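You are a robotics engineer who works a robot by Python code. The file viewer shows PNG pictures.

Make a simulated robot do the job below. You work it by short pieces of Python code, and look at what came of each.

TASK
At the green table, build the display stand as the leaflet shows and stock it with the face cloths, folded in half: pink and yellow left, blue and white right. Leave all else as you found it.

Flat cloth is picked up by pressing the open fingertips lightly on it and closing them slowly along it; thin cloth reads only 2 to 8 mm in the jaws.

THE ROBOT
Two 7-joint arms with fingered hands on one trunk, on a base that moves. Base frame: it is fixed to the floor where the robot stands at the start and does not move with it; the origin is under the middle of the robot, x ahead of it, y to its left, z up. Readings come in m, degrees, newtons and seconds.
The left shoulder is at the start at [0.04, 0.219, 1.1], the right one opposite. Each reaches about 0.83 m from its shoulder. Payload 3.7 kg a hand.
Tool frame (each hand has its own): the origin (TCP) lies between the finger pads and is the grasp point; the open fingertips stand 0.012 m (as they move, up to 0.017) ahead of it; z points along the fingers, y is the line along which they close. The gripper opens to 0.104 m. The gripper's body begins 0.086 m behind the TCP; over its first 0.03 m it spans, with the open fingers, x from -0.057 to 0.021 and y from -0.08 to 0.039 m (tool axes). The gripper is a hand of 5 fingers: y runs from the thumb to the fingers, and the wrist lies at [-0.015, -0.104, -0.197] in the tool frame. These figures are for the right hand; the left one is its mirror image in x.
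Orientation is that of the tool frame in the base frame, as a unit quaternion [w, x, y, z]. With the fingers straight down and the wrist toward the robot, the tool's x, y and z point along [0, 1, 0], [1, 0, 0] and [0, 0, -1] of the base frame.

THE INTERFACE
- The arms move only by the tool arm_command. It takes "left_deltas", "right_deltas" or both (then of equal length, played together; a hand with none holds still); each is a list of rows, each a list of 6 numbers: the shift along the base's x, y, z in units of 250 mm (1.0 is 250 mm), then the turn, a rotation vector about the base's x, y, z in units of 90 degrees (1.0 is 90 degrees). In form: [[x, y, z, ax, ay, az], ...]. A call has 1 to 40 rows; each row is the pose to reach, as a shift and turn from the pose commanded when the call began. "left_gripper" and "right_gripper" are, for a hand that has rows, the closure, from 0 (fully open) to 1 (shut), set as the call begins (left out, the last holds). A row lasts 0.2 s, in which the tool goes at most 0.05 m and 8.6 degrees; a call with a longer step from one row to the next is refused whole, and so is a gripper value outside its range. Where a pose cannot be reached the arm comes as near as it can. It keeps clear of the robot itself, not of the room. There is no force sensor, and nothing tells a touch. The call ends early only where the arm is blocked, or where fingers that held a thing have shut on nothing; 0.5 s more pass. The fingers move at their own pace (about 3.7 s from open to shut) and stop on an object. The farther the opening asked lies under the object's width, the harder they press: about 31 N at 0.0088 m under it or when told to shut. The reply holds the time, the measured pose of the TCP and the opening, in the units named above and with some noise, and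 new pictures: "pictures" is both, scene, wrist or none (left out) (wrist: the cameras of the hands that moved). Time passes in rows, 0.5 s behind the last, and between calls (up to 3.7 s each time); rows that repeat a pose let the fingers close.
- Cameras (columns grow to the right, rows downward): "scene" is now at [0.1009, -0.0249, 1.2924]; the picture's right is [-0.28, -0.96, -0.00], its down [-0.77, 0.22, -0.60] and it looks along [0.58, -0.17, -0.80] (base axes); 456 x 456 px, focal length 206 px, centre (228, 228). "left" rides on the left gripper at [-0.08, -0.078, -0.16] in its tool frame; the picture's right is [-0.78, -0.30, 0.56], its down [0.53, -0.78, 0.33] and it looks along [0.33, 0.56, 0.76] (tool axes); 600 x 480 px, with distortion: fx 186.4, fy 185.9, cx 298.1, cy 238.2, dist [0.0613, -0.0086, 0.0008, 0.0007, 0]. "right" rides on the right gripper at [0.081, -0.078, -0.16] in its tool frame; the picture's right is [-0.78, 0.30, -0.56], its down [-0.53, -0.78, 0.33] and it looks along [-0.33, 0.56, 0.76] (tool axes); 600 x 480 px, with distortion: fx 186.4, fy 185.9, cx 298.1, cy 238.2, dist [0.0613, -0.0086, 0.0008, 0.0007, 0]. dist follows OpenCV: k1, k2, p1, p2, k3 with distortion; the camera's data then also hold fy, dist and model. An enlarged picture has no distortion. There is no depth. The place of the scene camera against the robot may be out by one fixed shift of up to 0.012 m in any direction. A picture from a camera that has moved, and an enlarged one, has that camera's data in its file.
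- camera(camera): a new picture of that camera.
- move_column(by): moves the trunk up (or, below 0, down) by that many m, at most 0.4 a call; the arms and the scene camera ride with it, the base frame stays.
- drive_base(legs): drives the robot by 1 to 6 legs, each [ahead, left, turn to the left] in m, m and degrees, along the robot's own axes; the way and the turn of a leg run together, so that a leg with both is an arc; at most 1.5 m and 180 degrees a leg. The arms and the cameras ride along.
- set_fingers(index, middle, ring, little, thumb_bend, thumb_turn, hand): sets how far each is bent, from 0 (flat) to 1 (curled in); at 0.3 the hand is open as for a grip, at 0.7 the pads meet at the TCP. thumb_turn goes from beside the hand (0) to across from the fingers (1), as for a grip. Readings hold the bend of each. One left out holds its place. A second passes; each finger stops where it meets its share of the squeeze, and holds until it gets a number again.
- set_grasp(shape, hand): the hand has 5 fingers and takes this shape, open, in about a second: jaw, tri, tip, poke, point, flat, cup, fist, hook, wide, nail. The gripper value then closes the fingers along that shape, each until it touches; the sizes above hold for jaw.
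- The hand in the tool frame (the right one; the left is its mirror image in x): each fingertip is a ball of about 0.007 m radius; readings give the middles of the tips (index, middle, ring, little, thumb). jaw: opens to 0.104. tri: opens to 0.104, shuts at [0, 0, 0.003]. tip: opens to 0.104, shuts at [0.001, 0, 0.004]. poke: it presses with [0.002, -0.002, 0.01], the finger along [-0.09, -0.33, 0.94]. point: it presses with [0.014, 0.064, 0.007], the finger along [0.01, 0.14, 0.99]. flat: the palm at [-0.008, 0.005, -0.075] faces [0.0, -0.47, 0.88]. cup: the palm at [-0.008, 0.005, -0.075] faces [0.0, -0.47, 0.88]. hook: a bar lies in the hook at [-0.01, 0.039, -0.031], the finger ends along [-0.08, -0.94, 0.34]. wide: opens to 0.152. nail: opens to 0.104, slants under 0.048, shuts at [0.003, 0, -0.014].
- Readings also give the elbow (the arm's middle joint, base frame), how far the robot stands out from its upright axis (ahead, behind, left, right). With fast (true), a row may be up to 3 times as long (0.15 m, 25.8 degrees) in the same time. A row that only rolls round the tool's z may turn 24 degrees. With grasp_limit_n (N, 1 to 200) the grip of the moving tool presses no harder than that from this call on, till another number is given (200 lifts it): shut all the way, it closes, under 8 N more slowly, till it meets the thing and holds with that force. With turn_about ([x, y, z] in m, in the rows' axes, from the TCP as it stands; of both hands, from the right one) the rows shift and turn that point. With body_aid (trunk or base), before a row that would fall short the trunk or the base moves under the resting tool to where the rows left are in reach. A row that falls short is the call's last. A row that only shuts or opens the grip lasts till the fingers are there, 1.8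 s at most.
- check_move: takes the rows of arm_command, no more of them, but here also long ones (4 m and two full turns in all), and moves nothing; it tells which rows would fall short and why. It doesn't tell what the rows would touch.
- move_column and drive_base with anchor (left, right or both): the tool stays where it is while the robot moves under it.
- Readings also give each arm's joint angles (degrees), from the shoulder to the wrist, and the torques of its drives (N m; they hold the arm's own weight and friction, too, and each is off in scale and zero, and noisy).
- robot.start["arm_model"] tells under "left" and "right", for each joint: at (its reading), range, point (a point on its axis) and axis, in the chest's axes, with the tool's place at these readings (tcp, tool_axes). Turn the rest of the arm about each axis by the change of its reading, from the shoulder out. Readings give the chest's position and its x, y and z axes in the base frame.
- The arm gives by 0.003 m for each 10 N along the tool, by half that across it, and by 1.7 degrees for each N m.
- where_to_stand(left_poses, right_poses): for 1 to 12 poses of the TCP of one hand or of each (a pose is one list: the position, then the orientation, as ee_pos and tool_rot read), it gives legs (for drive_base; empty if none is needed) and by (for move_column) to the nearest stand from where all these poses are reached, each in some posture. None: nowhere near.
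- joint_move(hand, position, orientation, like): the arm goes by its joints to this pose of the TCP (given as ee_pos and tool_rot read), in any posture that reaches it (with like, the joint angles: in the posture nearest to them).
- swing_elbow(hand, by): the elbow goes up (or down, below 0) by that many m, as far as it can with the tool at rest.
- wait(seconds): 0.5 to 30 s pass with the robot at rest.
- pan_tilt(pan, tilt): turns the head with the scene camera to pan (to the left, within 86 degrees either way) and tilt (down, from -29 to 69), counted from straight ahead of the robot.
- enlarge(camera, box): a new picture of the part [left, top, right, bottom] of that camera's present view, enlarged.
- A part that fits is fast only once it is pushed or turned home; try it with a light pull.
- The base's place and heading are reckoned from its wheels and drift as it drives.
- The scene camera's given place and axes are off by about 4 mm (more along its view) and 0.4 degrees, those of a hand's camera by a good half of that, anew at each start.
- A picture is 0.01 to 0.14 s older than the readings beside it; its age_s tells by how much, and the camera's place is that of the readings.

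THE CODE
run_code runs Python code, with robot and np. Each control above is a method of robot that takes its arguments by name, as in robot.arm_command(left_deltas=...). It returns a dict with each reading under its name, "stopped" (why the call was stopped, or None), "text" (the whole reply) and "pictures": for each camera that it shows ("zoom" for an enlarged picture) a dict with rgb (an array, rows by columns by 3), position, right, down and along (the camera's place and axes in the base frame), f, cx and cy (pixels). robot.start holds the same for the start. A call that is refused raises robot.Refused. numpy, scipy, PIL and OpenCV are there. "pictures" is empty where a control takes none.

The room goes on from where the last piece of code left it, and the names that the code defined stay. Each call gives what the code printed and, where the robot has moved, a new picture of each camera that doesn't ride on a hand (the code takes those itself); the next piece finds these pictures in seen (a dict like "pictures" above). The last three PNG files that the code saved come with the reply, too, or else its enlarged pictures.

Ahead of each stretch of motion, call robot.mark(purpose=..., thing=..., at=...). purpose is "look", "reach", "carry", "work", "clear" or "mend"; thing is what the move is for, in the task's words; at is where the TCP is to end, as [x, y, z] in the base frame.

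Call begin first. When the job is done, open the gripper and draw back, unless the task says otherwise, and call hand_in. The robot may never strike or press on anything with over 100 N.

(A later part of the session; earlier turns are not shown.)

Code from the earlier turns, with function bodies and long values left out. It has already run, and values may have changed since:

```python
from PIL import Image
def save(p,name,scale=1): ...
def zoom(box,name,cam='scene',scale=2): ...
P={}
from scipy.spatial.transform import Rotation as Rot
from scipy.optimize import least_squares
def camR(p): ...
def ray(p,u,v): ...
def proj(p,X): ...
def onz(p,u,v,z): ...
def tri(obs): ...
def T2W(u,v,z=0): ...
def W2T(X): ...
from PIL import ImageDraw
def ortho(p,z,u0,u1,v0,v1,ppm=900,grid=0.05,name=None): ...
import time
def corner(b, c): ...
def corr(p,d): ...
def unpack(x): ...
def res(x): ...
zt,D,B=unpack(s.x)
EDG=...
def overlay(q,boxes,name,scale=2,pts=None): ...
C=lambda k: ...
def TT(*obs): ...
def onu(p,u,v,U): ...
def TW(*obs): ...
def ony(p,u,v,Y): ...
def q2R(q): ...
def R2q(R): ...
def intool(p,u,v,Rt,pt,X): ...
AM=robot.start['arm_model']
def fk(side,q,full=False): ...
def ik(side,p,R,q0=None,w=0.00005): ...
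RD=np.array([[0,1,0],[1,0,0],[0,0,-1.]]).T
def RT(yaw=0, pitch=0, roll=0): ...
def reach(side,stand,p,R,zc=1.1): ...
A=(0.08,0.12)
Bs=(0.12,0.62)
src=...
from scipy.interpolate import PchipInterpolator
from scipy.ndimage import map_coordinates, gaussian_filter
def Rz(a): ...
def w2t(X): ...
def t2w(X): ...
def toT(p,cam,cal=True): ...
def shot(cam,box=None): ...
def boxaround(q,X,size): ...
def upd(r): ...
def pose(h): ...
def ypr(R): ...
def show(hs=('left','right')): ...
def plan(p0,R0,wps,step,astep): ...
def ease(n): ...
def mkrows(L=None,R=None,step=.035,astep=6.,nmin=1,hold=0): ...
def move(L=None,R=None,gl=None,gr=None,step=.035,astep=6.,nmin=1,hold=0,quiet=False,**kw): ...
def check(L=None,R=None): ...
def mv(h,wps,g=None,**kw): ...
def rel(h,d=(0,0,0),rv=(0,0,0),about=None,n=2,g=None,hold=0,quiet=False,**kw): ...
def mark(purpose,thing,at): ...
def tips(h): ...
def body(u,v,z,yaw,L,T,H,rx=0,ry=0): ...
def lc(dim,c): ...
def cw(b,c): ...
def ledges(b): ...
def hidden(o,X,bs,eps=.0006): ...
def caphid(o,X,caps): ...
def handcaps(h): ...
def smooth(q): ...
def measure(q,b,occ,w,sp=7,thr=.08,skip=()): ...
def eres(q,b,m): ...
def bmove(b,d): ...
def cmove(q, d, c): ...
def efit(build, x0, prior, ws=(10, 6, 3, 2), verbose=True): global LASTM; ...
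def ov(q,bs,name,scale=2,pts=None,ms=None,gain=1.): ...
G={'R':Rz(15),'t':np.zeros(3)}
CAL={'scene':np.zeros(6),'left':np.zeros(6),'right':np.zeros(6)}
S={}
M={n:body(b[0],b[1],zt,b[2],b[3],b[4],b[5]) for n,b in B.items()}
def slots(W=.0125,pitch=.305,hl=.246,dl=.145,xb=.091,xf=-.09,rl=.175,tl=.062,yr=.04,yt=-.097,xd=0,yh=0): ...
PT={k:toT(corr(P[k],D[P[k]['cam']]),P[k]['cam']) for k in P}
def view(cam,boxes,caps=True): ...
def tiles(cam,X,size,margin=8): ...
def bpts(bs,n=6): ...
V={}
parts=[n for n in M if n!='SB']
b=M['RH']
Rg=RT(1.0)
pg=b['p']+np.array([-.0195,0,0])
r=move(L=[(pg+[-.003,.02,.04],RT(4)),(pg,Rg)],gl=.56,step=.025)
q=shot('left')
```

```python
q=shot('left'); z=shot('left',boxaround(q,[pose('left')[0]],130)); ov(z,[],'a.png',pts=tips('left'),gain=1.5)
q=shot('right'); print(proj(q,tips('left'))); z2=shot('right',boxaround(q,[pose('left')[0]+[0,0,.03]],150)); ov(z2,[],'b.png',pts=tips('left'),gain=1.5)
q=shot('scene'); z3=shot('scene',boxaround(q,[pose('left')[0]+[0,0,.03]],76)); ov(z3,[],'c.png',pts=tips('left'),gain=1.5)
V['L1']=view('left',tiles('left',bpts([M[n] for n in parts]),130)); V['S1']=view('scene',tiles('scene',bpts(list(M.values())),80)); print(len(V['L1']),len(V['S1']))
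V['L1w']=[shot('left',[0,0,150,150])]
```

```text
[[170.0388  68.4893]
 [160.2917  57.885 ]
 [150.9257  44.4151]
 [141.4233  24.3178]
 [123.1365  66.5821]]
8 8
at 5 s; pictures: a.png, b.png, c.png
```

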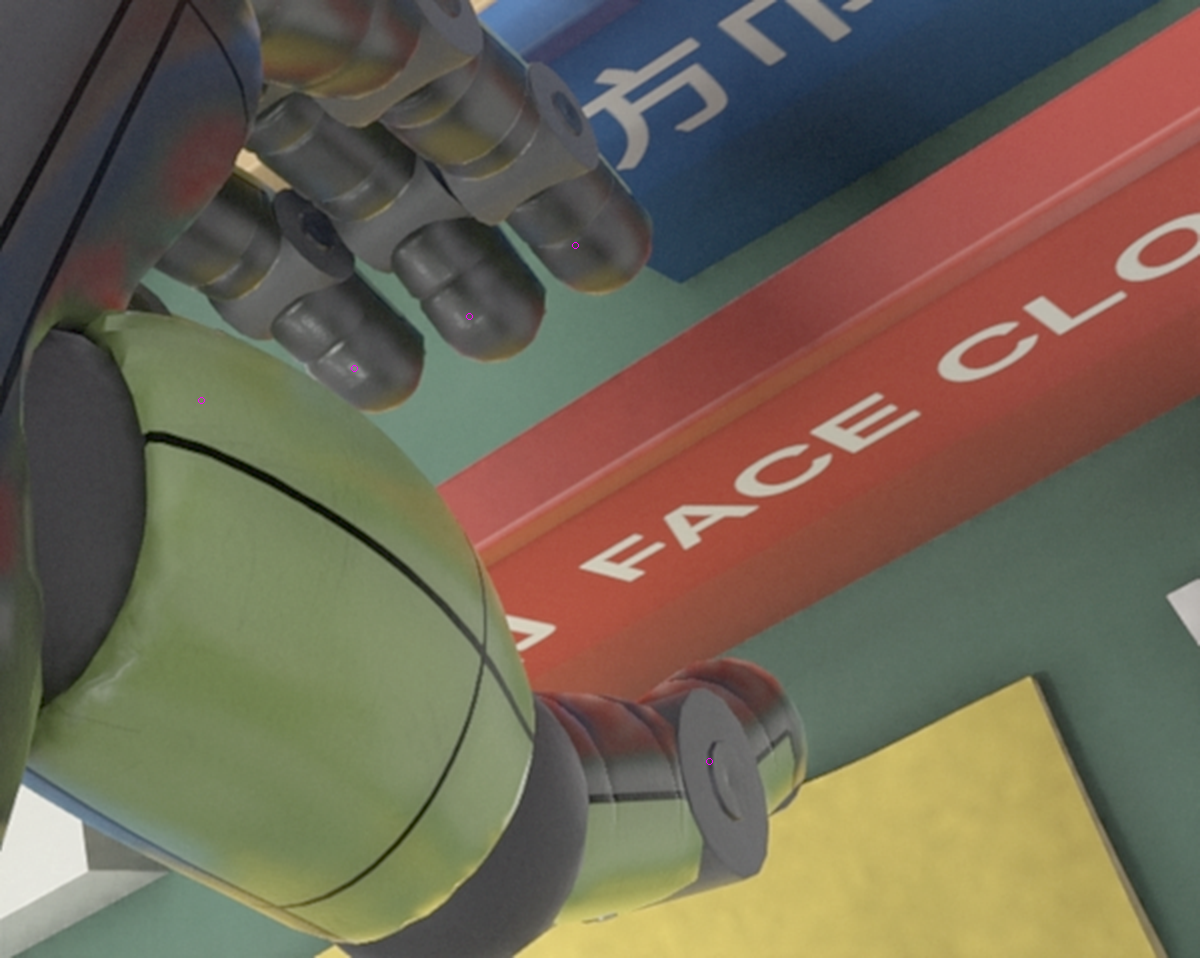

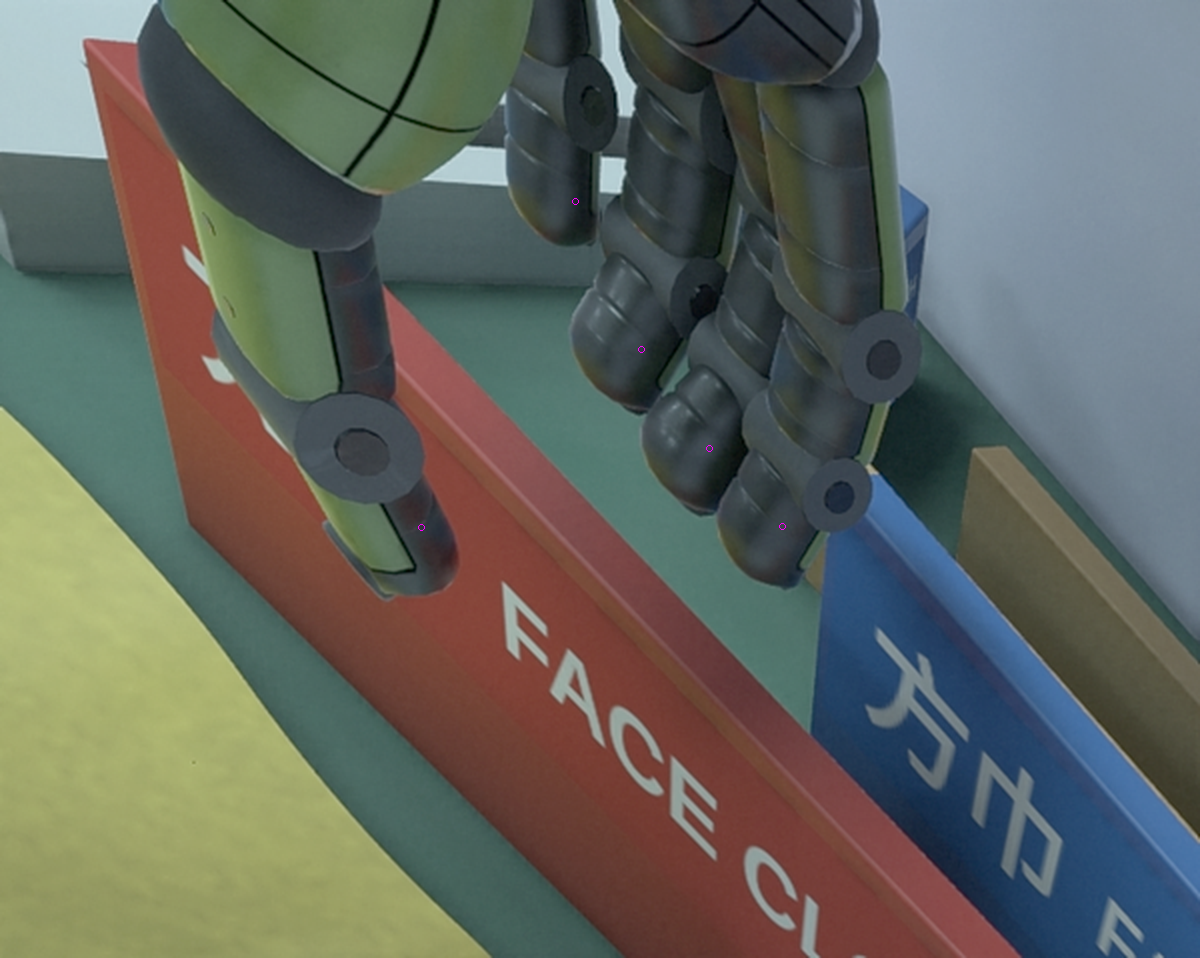

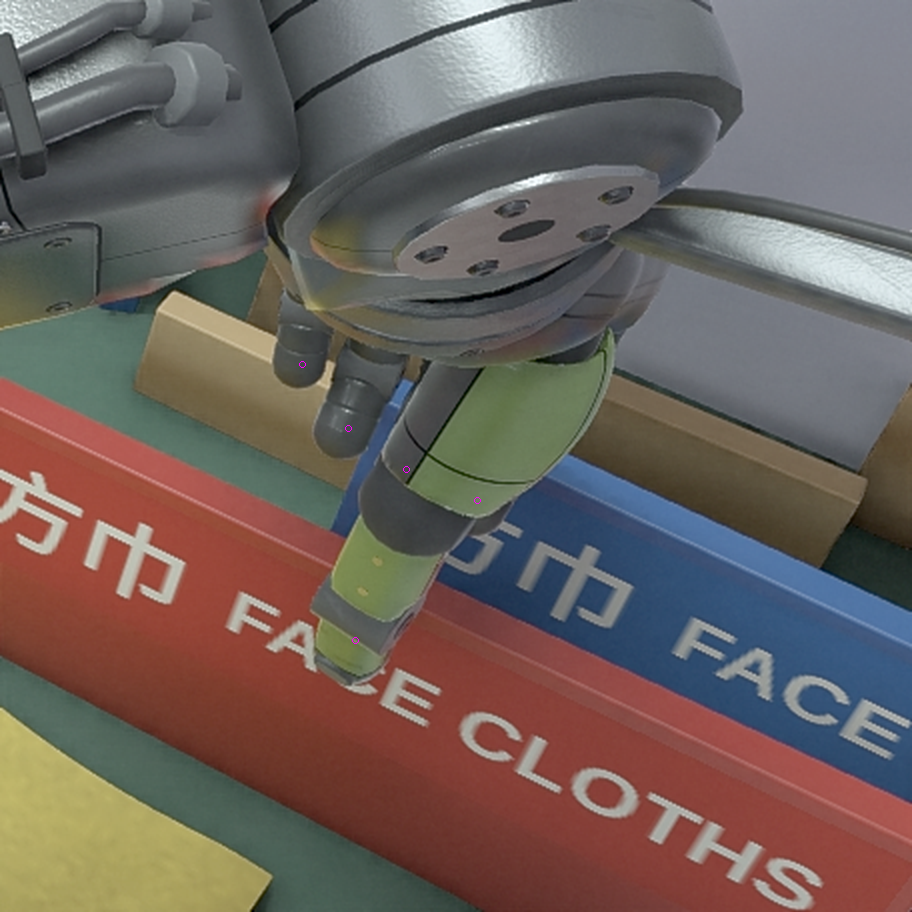

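```python
KIND={'RH':'H','BH':'H','D1':'D','D2':'D','D3':'D','R1':'R','R2':'R','RT':'T','BT':'T'}
par={}
def addp(n,v,s): par[n]=(np.atleast_1d(np.array(v,float)),np.broadcast_to(np.array(s,float),np.atleast_1d(v).shape))
addp('zt',zt,.005); addp('T',.0108,.002)
for k,(L_,H_) in dict(H=(.244,.085),D=(.1426,.053),R=(.173,.032),T=(.0605,.043)).items(): addp('dim'+k,[L_,H_],.003)
for n in parts: addp(n,B[n][:3],[.005,.005,3])
addp('SB',B['SB'][:6],[.005,.01,1,.01,.005,.003])
addp('sl',[.0125,.305,.246,.145,.091,-.09,.175,.062,.04,-.097],.003)
addp('cl',D['left'],[.002]*3+[.005]*3); addp('cr',D['right'],[.002]*3+[.005]*3)
addp('vL0',np.zeros(6),[.002]*3+[.004]*3); addp('vL1',np.zeros(6),[.002]*3+[.004]*3); addp('vR0',np.zeros(6),[.002]*3+[.004]*3)
addp('vS1',np.zeros(6),[.008]*3+[.007]*3)
def pk(par): return np.concatenate([v[0] for v in par.values()]),np.concatenate([v[1] for v in par.values()])
def unp(par,x):
    o={};i=0
    for n,v in par.items(): o[n]=x[i:i+len(v[0])]; i+=len(v[0])
    return o
def mkM(a):
    m={n:body(a[n][0],a[n][1],a['zt'][0],a[n][2],a['dim'+KIND[n]][0],a['T'][0],a['dim'+KIND[n]][1]) for n in parts}
    s=a['SB']; m['SB']=body(s[0],s[1],a['zt'][0],*s[2:]); m['SB']['slots']=slots(*a['sl']); return m
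def vq(q,a,vn):
    if q['cam']=='scene': r=cmove(q,a['v'+vn],np.array(q['position']))
    else: r=cmove(corr(q,a['c'+q['cam'][0]]),a['v'+vn],q['tool'][0])
    return r
for vn in V:
    for q in V[vn]: smooth(q)
def build(x):
    a=unp(par,x); m=list(mkM(a).values()); return [(vq(q,a,vn),m,m) for vn in('L0','R0','L1','S1') for q in V[vn]]
x0,pr=pk(par); t=time.time()
# quick pre-alignment of the two new views
a=unp(par,x0)
for vn in('L1','S1'):
    m=list(mkM(a).values())
    d=efit(lambda d:[(vq(q,{**a,'v'+vn:d},vn),m,m) for q in V[vn]],np.zeros(6),par['v'+vn][1],ws=(20,12,8,4)); print(vn,d[:3],np.degrees(d[3:])); a['v'+vn]=d; 
print(time.time()-t)
a0=a
```

```text
edge fit: n 3305 median px 1.12 inl 0.48
L1 [ 0.0004 -0.0024 -0.0039] [-0.185  -0.5326 -0.1652]
edge fit: n 2341 median px 0.72 inl 0.58
S1 [-0.0047 -0.0039 -0.0025] [ 0.0434 -0.2832  0.1907]
28.155707359313965
at 5 s; pictures: none, as the robot has not moved
```

```python
_camR=camR
def camR(p):
    return np.array([p['right'],p['down'],p['along']]).T if 'cam' in p else _camR(p)
_ledges=ledges
SG=np.array([[lc(np.array([1.,1,1]),a),lc(np.array([1.,1,1]),c)] for a,c in EDG])
def ledges(b):
    if 'E' not in b:
        E=SG*b['dim']
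        if 'slots' in b: E=np.array(_ledges(b))
        b['E']=E
    return b['E']
for k in PT:
    R_=_camR(PT[k]); PT[k]['right'],PT[k]['down'],PT[k]['along']=R_.T
def efit(build,x0,prior,ws=(10,6,3,2),verbose=True,xs=None,sp=9,it=3):
    x0=np.array(x0,float);prior=np.array(prior,float); y=np.zeros(len(x0)) if xs is None else (xs-x0)/prior
    for w in ws:
        sc=build(x0+y*prior); ms=[[measure(q,b,occ,w,sp=sp,skip=b.get('skip',())) for b in bs] for q,bs,occ in sc]
        f=lambda y:np.concatenate([eres(q,b,m) for (q,bs,occ),mm in zip(build(x0+y*prior),ms) for b,m in zip(bs,mm) if len(m)])
        r0=f(y); J=np.stack([(f(y+1e-3*e)-r0)/1e-3 for e in np.eye(len(y))],1); sg=max(.4,w/4); dy=np.zeros(len(y))
        for _ in range(12):
            r=r0+J@dy; wt=1/(1+(r/sg)**2)/(sg*3)**2
            Hs=J.T@(J*wt[:,None])+np.eye(len(y)); dy=np.linalg.solve(Hs,-J.T@(wt*r0)-y)
        y=y+dy
    r=f(y); global LASTM,SIG; LASTM=ms; SIG=np.sqrt(np.diag(np.linalg.inv(Hs)))*prior
    if verbose: print('edge fit: n',len(r),'median px',np.median(np.abs(r)).round(2),'inl',(np.abs(r)<1).mean().round(2))
    return x0+y*prior
t=time.time()
xs=np.concatenate([a0[n] for n in par])
x=efit(build,x0,pr,ws=(6,4,3,2),xs=xs,sp=12); a=unp(par,x); sg=unp(par,SIG); print(time.time()-t)
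for n in a: print(n,a[n],sg[n])
```

```text
edge fit: n 8809 median px 0.2 inl 0.94
59.561837911605835
zt [0.7718] [0.002]
T [0.0122] [0.]
dimH [0.2443 0.0853] [0.0009 0.0003]
dimD [0.1425 0.0546] [0.0005 0.0002]
dimR [0.1731 0.0334] [0.0006 0.0001]
dimT [0.0608 0.0444] [0.0003 0.0002]
RH [0.5822 0.1141 1.1064] [0.0012 0.0013 0.1648]
BH [ 0.6467  0.0224 -1.0662] [0.0012 0.0012 0.1656]
D1 [ 0.6154 -0.086  -0.0403] [0.0013 0.0013 0.1664]
D2 [ 0.6898 -0.0704  0.9286] [0.0013 0.0013 0.1691]
D3 [ 0.7915 -0.0339 -0.2341] [0.0015 0.0014 0.1771]
R1 [ 0.7071  0.137  -0.2423] [0.0013 0.0013 0.1713]
R2 [0.7562 0.1214 1.1568] [0.0014 0.0014 0.1729]
RT [ 0.748  -0.0766 18.2119] [0.0014 0.0014 0.2029]
BT [  0.76     0.2591 119.7412] [0.0015 0.0016 0.2266]
SB [ 0.6948  0.6191 -0.0214  0.6431  0.2142  0.0218] [0.002  0.0024 0.1665 0.0023 0.0008 0.0001]
sl [ 0.0131  0.3042  0.2464  0.1439  0.0898 -0.0897  0.1746  0.0623  0.0408 -0.097 ] [0.0001 0.0011 0.0011 0.0007 0.0004 0.0004 0.0017 0.0013 0.0009 0.0008]
cl [-0.002   0.0001 -0.0015 -0.002   0.0028 -0.0012] [0.0015 0.0015 0.0015 0.0027 0.0026 0.003 ]
cr [-0.0002  0.      0.004   0.0023  0.0093  0.0024] [0.0016 0.0016 0.0016 0.0032 0.0031 0.0034]
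vL0 [ 0.0004  0.0016  0.0011 -0.0008  0.0017 -0.0003] [0.0013 0.0013 0.0013 0.0025 0.0024 0.0026]
vL1 [ 0.0001 -0.0015 -0.0007 -0.0016  0.0008 -0.0006] [0.0012 0.0012 0.0013 0.0025 0.0024 0.0026]
vR0 [ 0.0003 -0.0002 -0.0005  0.0001 -0.0014  0.0015] [0.0016 0.0016 0.0017 0.0031 0.0031 0.0033]
vS1 [-0.0037 -0.0001 -0.0001 -0.0015 -0.0029 -0.0008] [0.0021 0.0019 0.0019 0.0006 0.0007 0.0029]
at 5 s; pictures: none, as the robot has not moved
```

```python
M=mkM(a); A1=a; zt=a['zt'][0]
ql=vq(V['L1w'][0],a,'L1'); ov(ql,[],'a.png',gain=1.5)
lz3=toT(P['lz3'],'left'); lz3['tool']=V['L0'][0]['tool']; lz3=vq(lz3,a,'L0')
zl=vq(z,a,'L1'); zr=vq(z2,a,'R0'); zs=vq(z3,a,'S1')
p,R=pose('left'); d=a['vL1']; Rt=Rot.from_rotvec(d[3:]).as_matrix()@R; pt=p+d[:3]
tl=lambda X:(Rt.T@(X-pt)).round(4)
for nm,o in dict(DIP=[(zl,566/2,115/2),(zr,839/2,496/2)],PIP=[(zl,447/2,0),(zr,883/2,360/2)],thIP=[(zl,730/2,780/2),(zr,361/2,452/2)],ringDIP=[(zl,318/2,230/2),(zr,703/2,298/2)],itip=[(zl,595/2,237/2),(zr,772/2,533/2)],mtip=[(zl,490/2,305/2),(zr,695/2,460/2)],rtip=[(zl,372/2,358/2),(zr,622/2,356/2)]).items():
    X,e=tri(o); print(nm,tl(X),e)
def onx(q,u,v,X): 
    o,d=ray(q,u,v); o=Rt.T@(o-pt); d=Rt.T@d; return (o+d*(X-o[0])/d[0]).round(4)
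print('silhouette of index back',[onx(zr,u/2,v/2,-.008).tolist() for u,v in [(920,345),(908,290),(889,85),(880,40),(870,495),(828,545),(795,585)]])
```

```text
DIP [-0.013   0.0403 -0.0063] [0.0001, 0.0001]
PIP [-0.0158  0.0434 -0.0319] [0.0005, 0.0005]
thIP [-0.0071 -0.0385 -0.0131] [0.0001, 0.0001]
ringDIP [ 0.0219  0.0439 -0.0112] [0.0001, 0.0001]
itip [-0.0057  0.0328  0.0064] [0.0009, 0.0009]
mtip [0.0127 0.034  0.0089] [0.0005, 0.0005]
rtip [0.0294 0.0344 0.0046] [0.0003, 0.0003]
silhouette of index back [[-0.008, 0.06, -0.0278], [-0.008, 0.0559, -0.0368], [-0.008, 0.0478, -0.0662], [-0.008, 0.0454, -0.0718], [-0.008, 0.0526, -0.0012], [-0.008, 0.0442, 0.0077], [-0.008, 0.0375, 0.015]]
at 5 s; pictures: a.png
```

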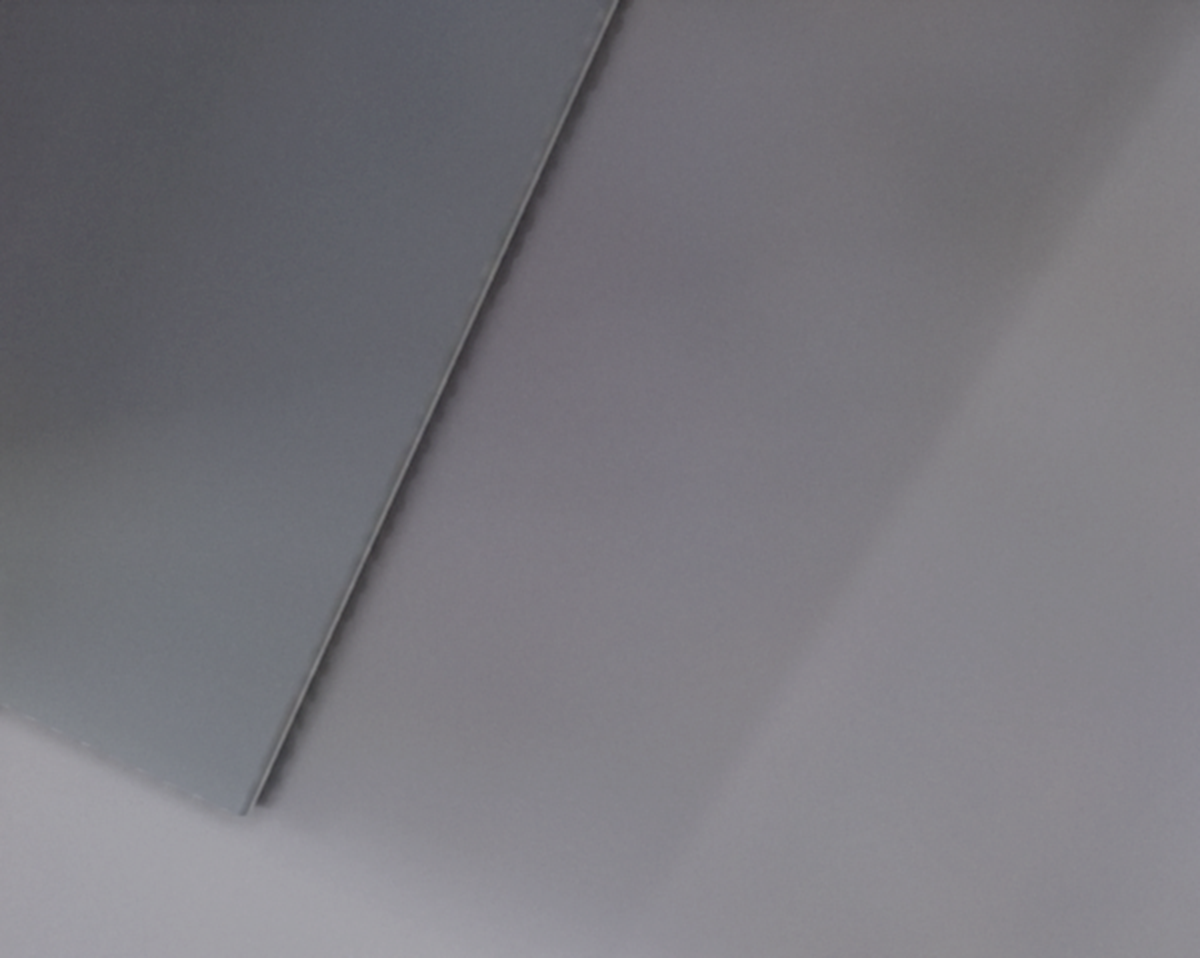

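```python
X,e=tri([(ql,243/2,816/2),(lz3,802/2,361/2)]); print(X,e)
def onU(q,u,v,U):
    o,d=ray(q,u,v); return o+d*(U-o[0])/d[0]
print('back edge of plate at same z', onz(ql,256/2,805/2,X[2]))
rz1=toT(P['rz1'],'right'); rz1['tool']=V['R0'][0]['tool']; rz1=vq(rz1,a,'R0')
lz1=toT(P['lz1'],'left'); lz1['tool']=V['L0'][0]['tool']; lz1=vq(lz1,a,'L0')
print('table back edge',onz(rz1,909/2,787/2,zt),onz(lz1,1195/2,32/2,zt),onz(lz1,530/2,341/2,zt))
q=shot('left'); zz=vq(shot('left',boxaround(q,[[.8,-.12,.79]],100)),a,'L1'); ov(zz,[],'a.png',gain=2)
zz2=vq(shot('right',boxaround(shot('right'),[[.8,-.15,.79]],100)),a,'R0'); ov(zz2,[],'b.png',gain=2)
```

```text
[0.8124 0.2998 1.0877] [0.0003, 0.0003]
back edge of plate at same z [0.8203 0.3028 1.0877]
table back edge [ 0.8096 -0.183   0.7718] [ 0.8113 -0.1815  0.7718] [0.812  0.036  0.7718]
at 5 s; pictures: a.png, b.png
```

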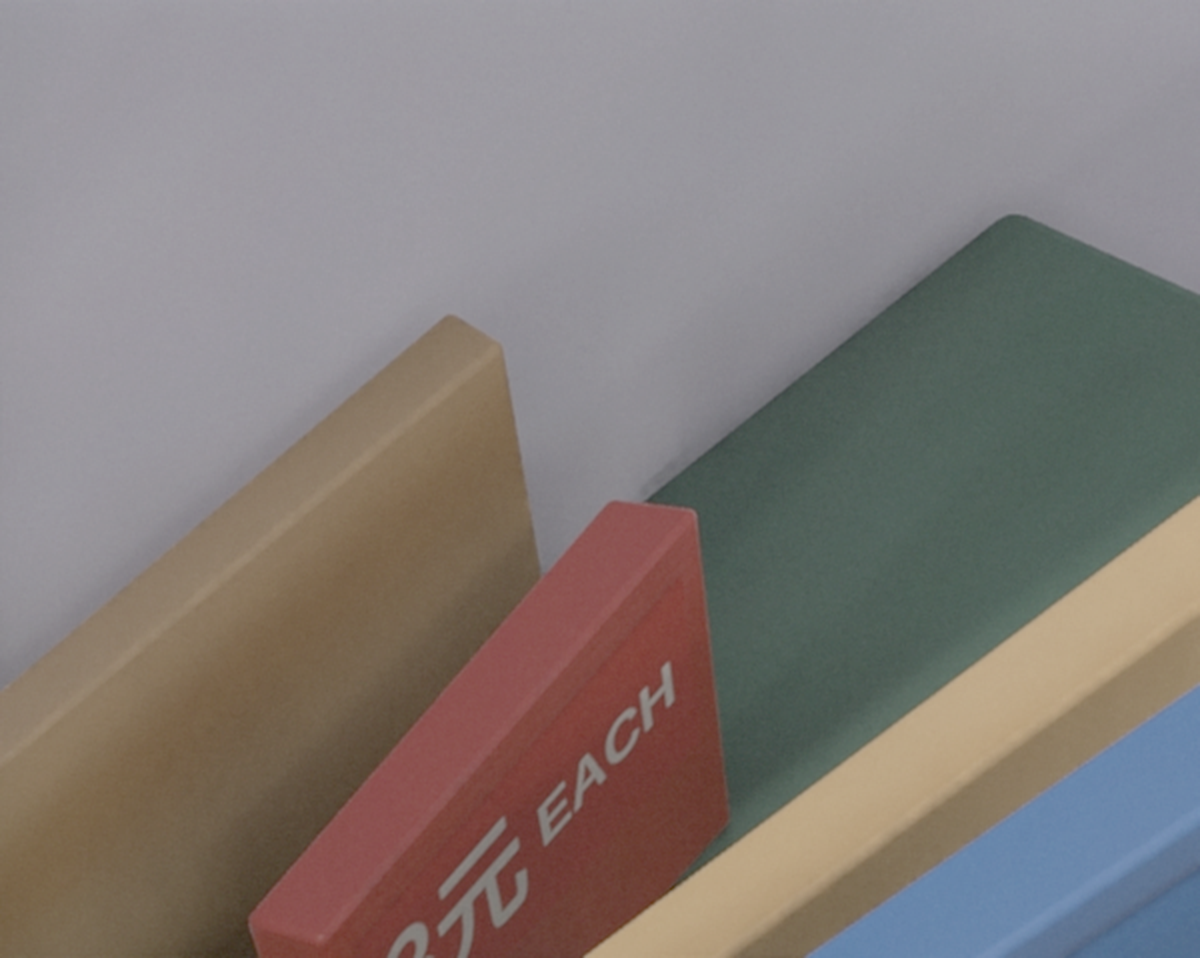

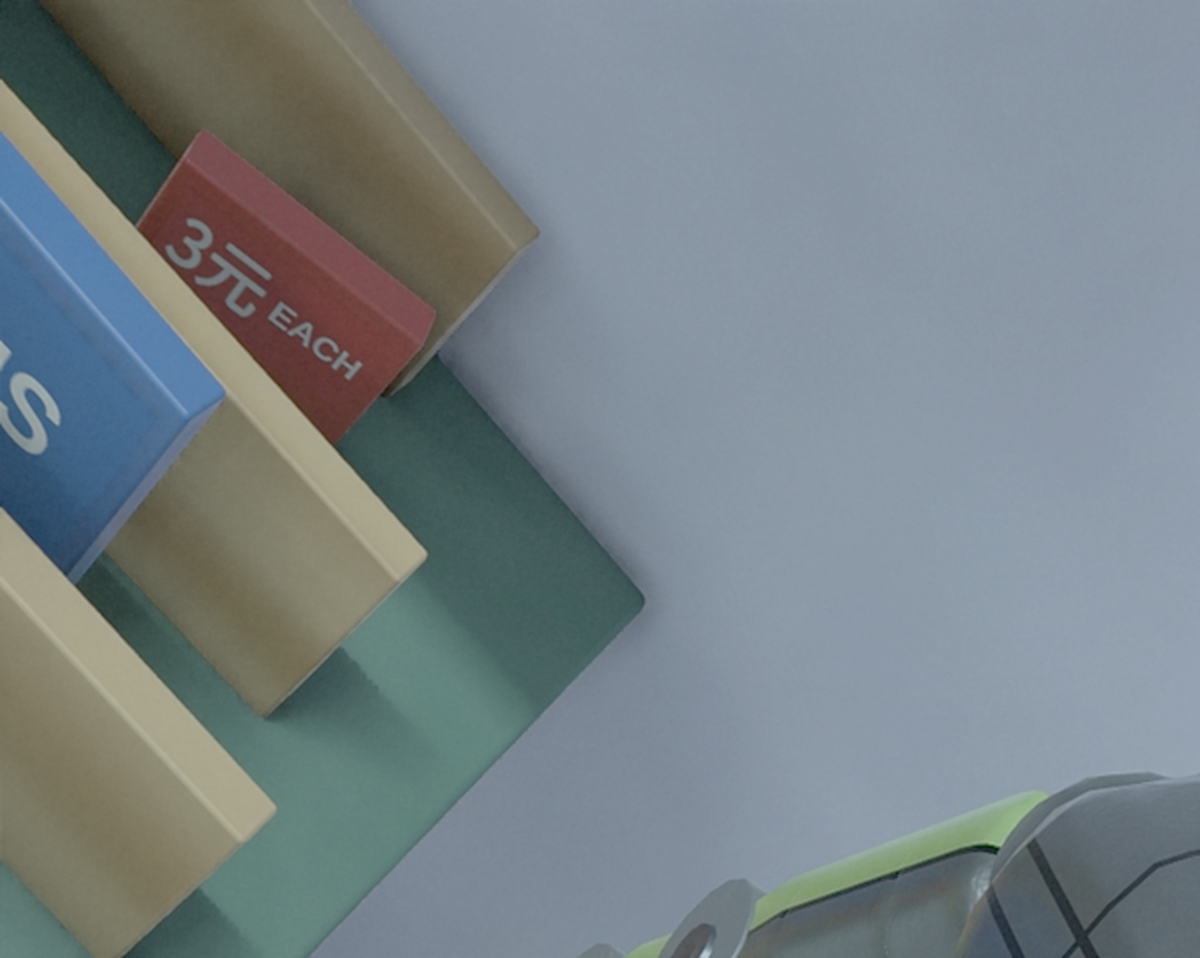

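```python
CAL['left']=a['cl'].copy(); CAL['right']=a['cr'].copy(); WALL=.818
b=M['RH']; Rg=RT(1.1,18)
tipT=b['p']+b['R']@np.array([.0185,0,b['dim'][2]-.018])
pg=tipT-Rg@np.array([0.002,.0301,.0035])-a['vL1'][:3]; print(pg)
mark('reach','red header',pg)
r=move(L=[(pg+[0,0,.036],RT(1.1,13)),(pg+[0,0,.02],Rg),(pg,Rg)],step=.012,astep=5)
print(tips('left'))
def handpics(h,size=150,other=True,gain=1.4,dz=0,bs=()):
    c=pose(h)[0]+[0,0,dz]; o='left' if h=='right' else 'right'; out=[]
    for cam,nm,sz in((h,'a.png',size),(o,'b.png',size),('scene','c.png',max(76,size*.55))):
        if cam==o and not other: continue
        q=shot(cam); z=shot(cam,boxaround(q,[c],sz)); ov(z,list(bs),nm,gain=gain,scale=1.5 if cam!='scene' else 2); out.append(z)
    return out
handpics('left');
```

```text
[0.5709 0.1134 0.8338]
left T [0.5705 0.1126 0.8332] ypr [ 1.04 17.98 -0.18] w 0.0459 q [58.8, 14.8, -70.2, 92.6, 13.9, -69.5, 59.9] elbow [0.23 0.35 0.94]
[[0.6003 0.1076 0.8392]
 [0.6003 0.1246 0.8389]
 [0.5989 0.1402 0.8429]
 [0.5963 0.1556 0.854 ]
 [0.5417 0.1126 0.8204]]
at 7 s; pictures: scene, a.png, b.png, c.png
```

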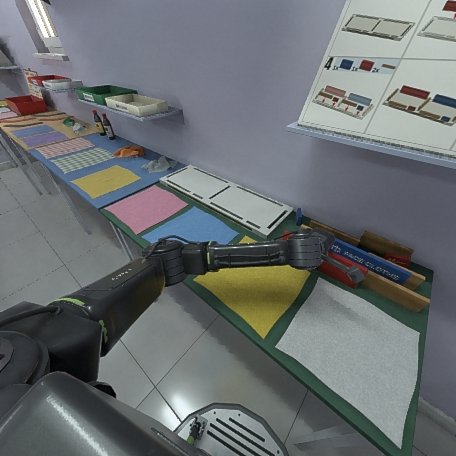

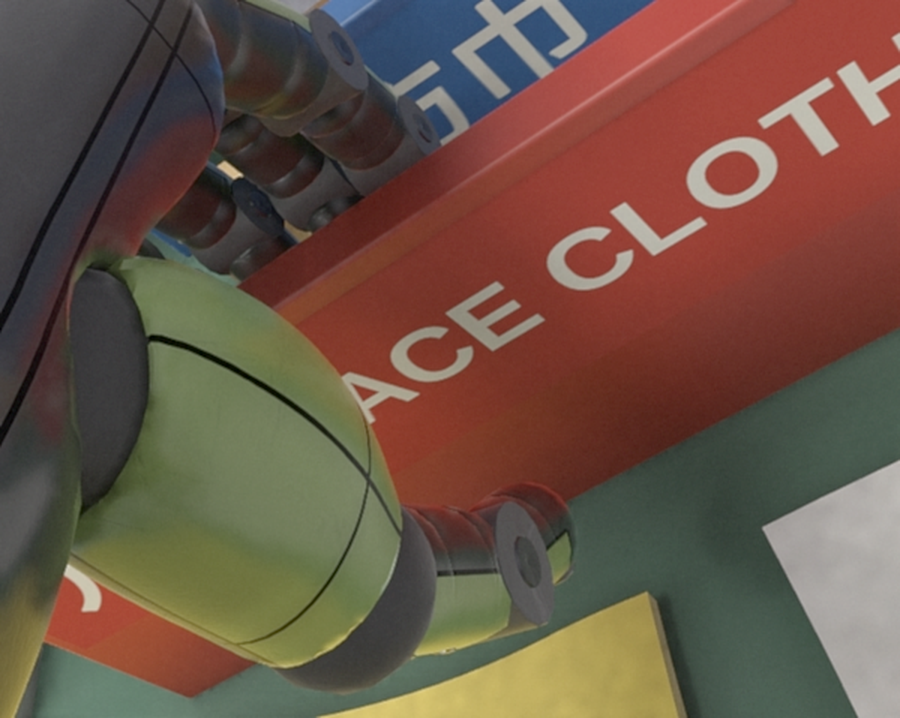

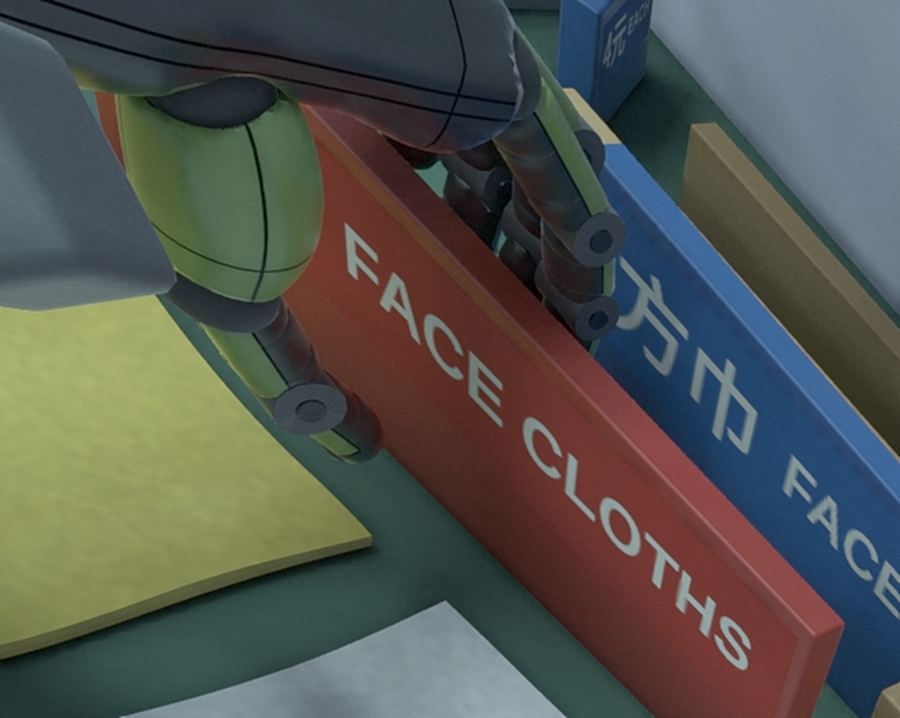

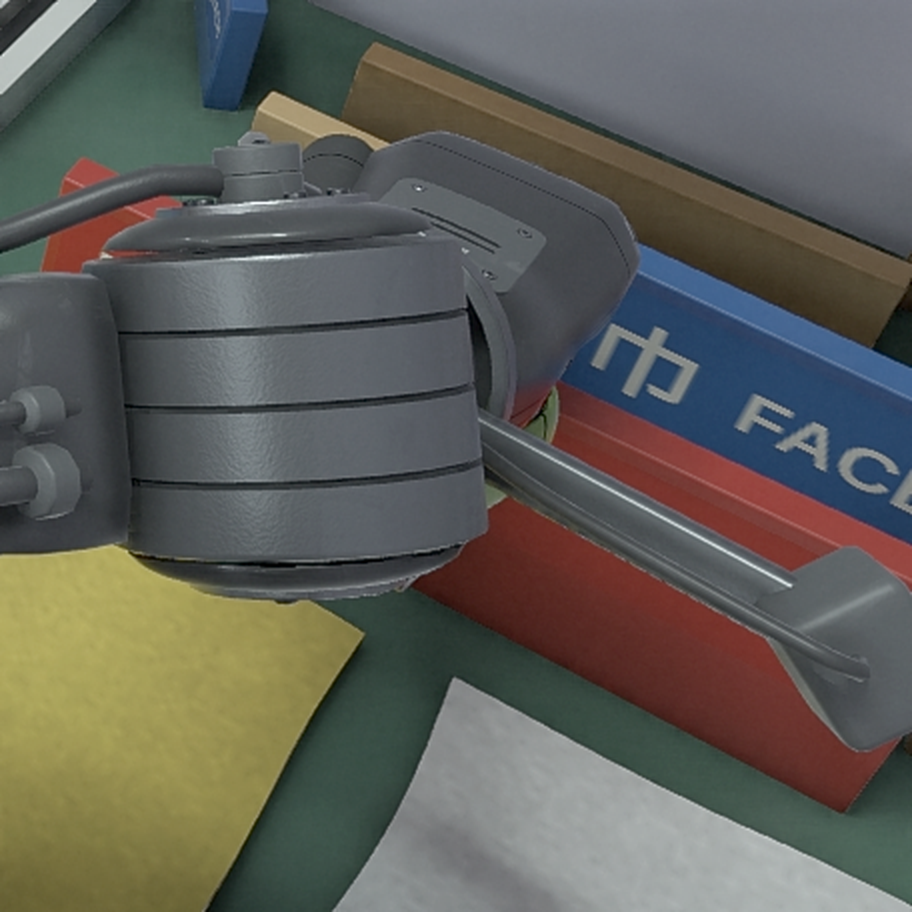

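```python
def localize(cam,bs,size=130,occ=None,ws=(16,10,5,3,2),prior=None,qs=None,n=6):
    if qs is None: qs=view(cam,tiles(cam,bpts(bs,n),size))
    for q in qs: smooth(q)
    c=qs[0]['tool'][0] if cam!='scene' else np.array(qs[0]['position']); occ=occ or bs
    d=efit(lambda d:[(cmove(q,d,c),bs,occ) for q in qs],np.zeros(6),prior or [.004]*3+[.007]*3,ws=ws)
    print(cam,'true-told mm',(d[:3]*1e3).round(1),'deg',np.degrees(d[3:]).round(2),'sig',(SIG[:3]*1e3).round(2))
    return d,[cmove(q,d,c) for q in qs]
d,qs=localize('left',[M[n] for n in parts])
V['S2']=view('scene',tiles('scene',bpts([M['SB']]),76))
r=upd(robot.set_fingers(index=.57,middle=.57,ring=.565,little=.5,thumb_bend=.9,hand='left'))
print(S['left_bend'],S['left_width'],np.array(S['left_fingertips']),tips('left'))
handpics('left');
```

```text
edge fit: n 1963 median px 0.5 inl 0.73
left true-told mm [-0.2 -0.7 -2.1] deg [-0.22 -0.1   0.01] sig [0.07 0.04 0.06]
[0.48, 0.52, 0.55, 0.5, 0.77, 1.0] 0.0102 [[-0.0049  0.0357  0.0047]
 [ 0.0119  0.0296  0.0046]
 [ 0.0279  0.0268  0.0004]
 [ 0.0429  0.0349 -0.0123]
 [-0.0075  0.0155 -0.0115]] [[0.6057 0.1078 0.8394]
 [0.5996 0.1245 0.8377]
 [0.5954 0.1405 0.8408]
 [0.599  0.1555 0.8554]
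 [0.5815 0.1049 0.8487]]
at 8 s; pictures: scene, a.png, b.png, c.png
```

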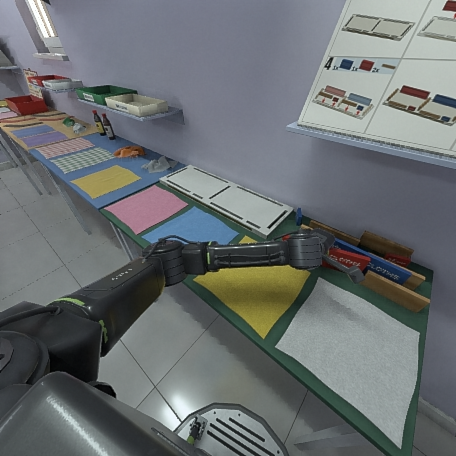

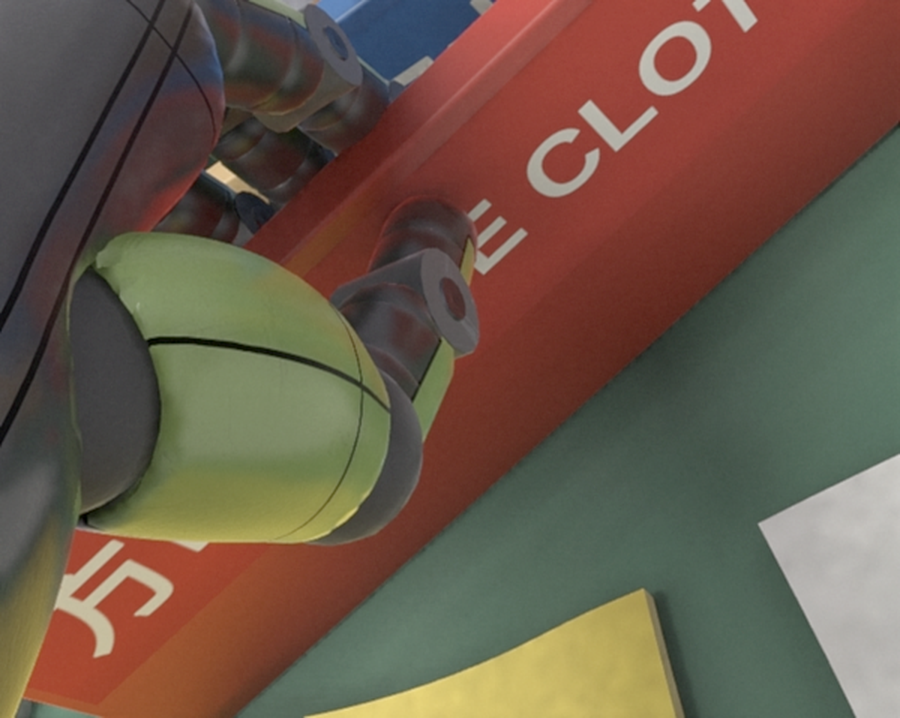

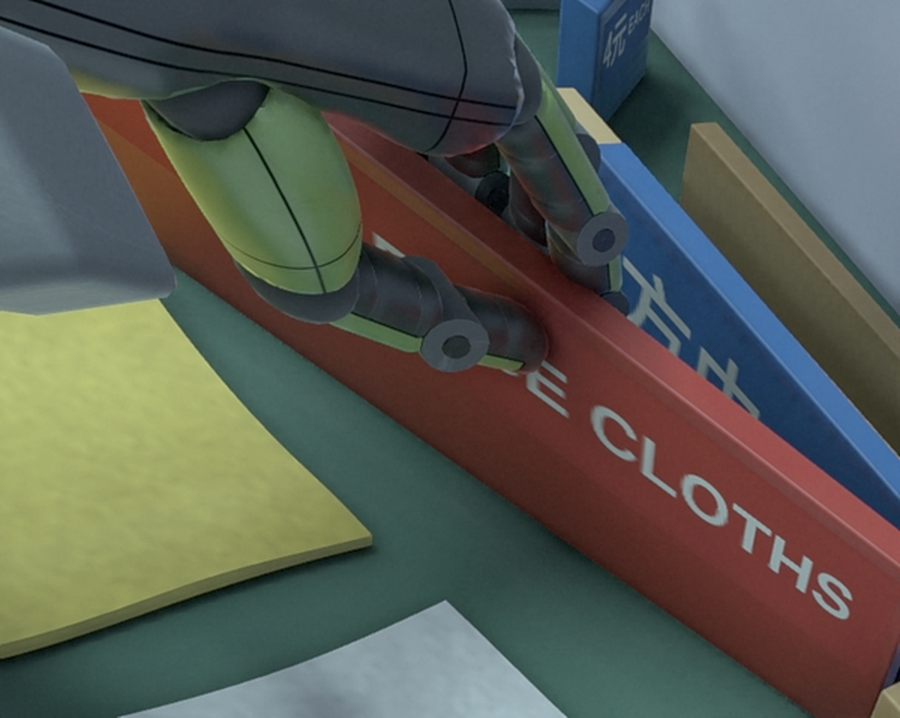

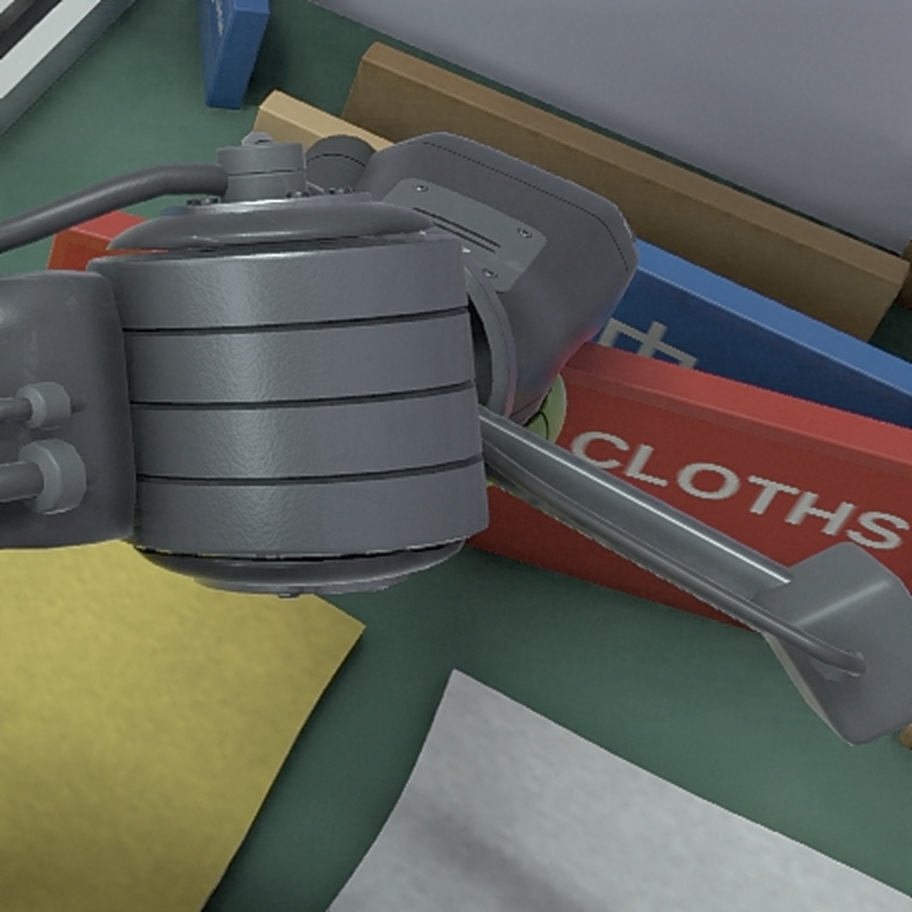

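```python
def fitbody(b,qs,occ,prior=(.01,.01,.01,.2,.2,.2),ws=(20,12,6,3,2),verbose=True):
    for q in qs: smooth(q)
    def bm(d):
        c=b['p']+b['R'][:,2]*b['dim'][2]*.8; n=dict(b); Rd=Rot.from_rotvec(d[3:]).as_matrix(); n['R']=Rd@b['R']; n['p']=c+d[:3]+Rd@(b['p']-c); return n
    def build(d):
        n=bm(d); return [(q,[n],occ+[n]) for q in qs]
    n=bm(efit(build,np.zeros(6),prior,ws=ws,verbose=verbose))
    if verbose: print('body p',n['p'].round(4),'yaw,pitch(top to wall+),roll',Rot.from_matrix(n['R']).as_euler('ZYX',degrees=True).round(2),'sig mm',(SIG[:3]*1e3).round(2),np.degrees(SIG[3:]).round(2))
    return n
ql=cmove(view('left',[None])[0],d,pose('left')[0]); qr=view('right',[None])[0]; qr=cmove(qr,a['vR0'],qr['tool'][0])
b=body(.588,.114,zt,15,.2443,.0122,.0853,ry=5)
others=[M[n] for n in M if n!='RH']
b=fitbody(b,[ql,qr],others,ws=(12,8,5,3,2))
ov(ql,others+[b],'a.png'); ov(qr,others+[b],'b.png')
```

```text
edge fit: n 87 median px 0.22 inl 0.83
body p [0.5983 0.1119 0.7764] yaw,pitch(top to wall+),roll [15.42  2.42 -1.17] sig mm [1.93 1.09 1.35] [0.71 1.02 0.7 ]
at 8 s; pictures: a.png, b.png
```

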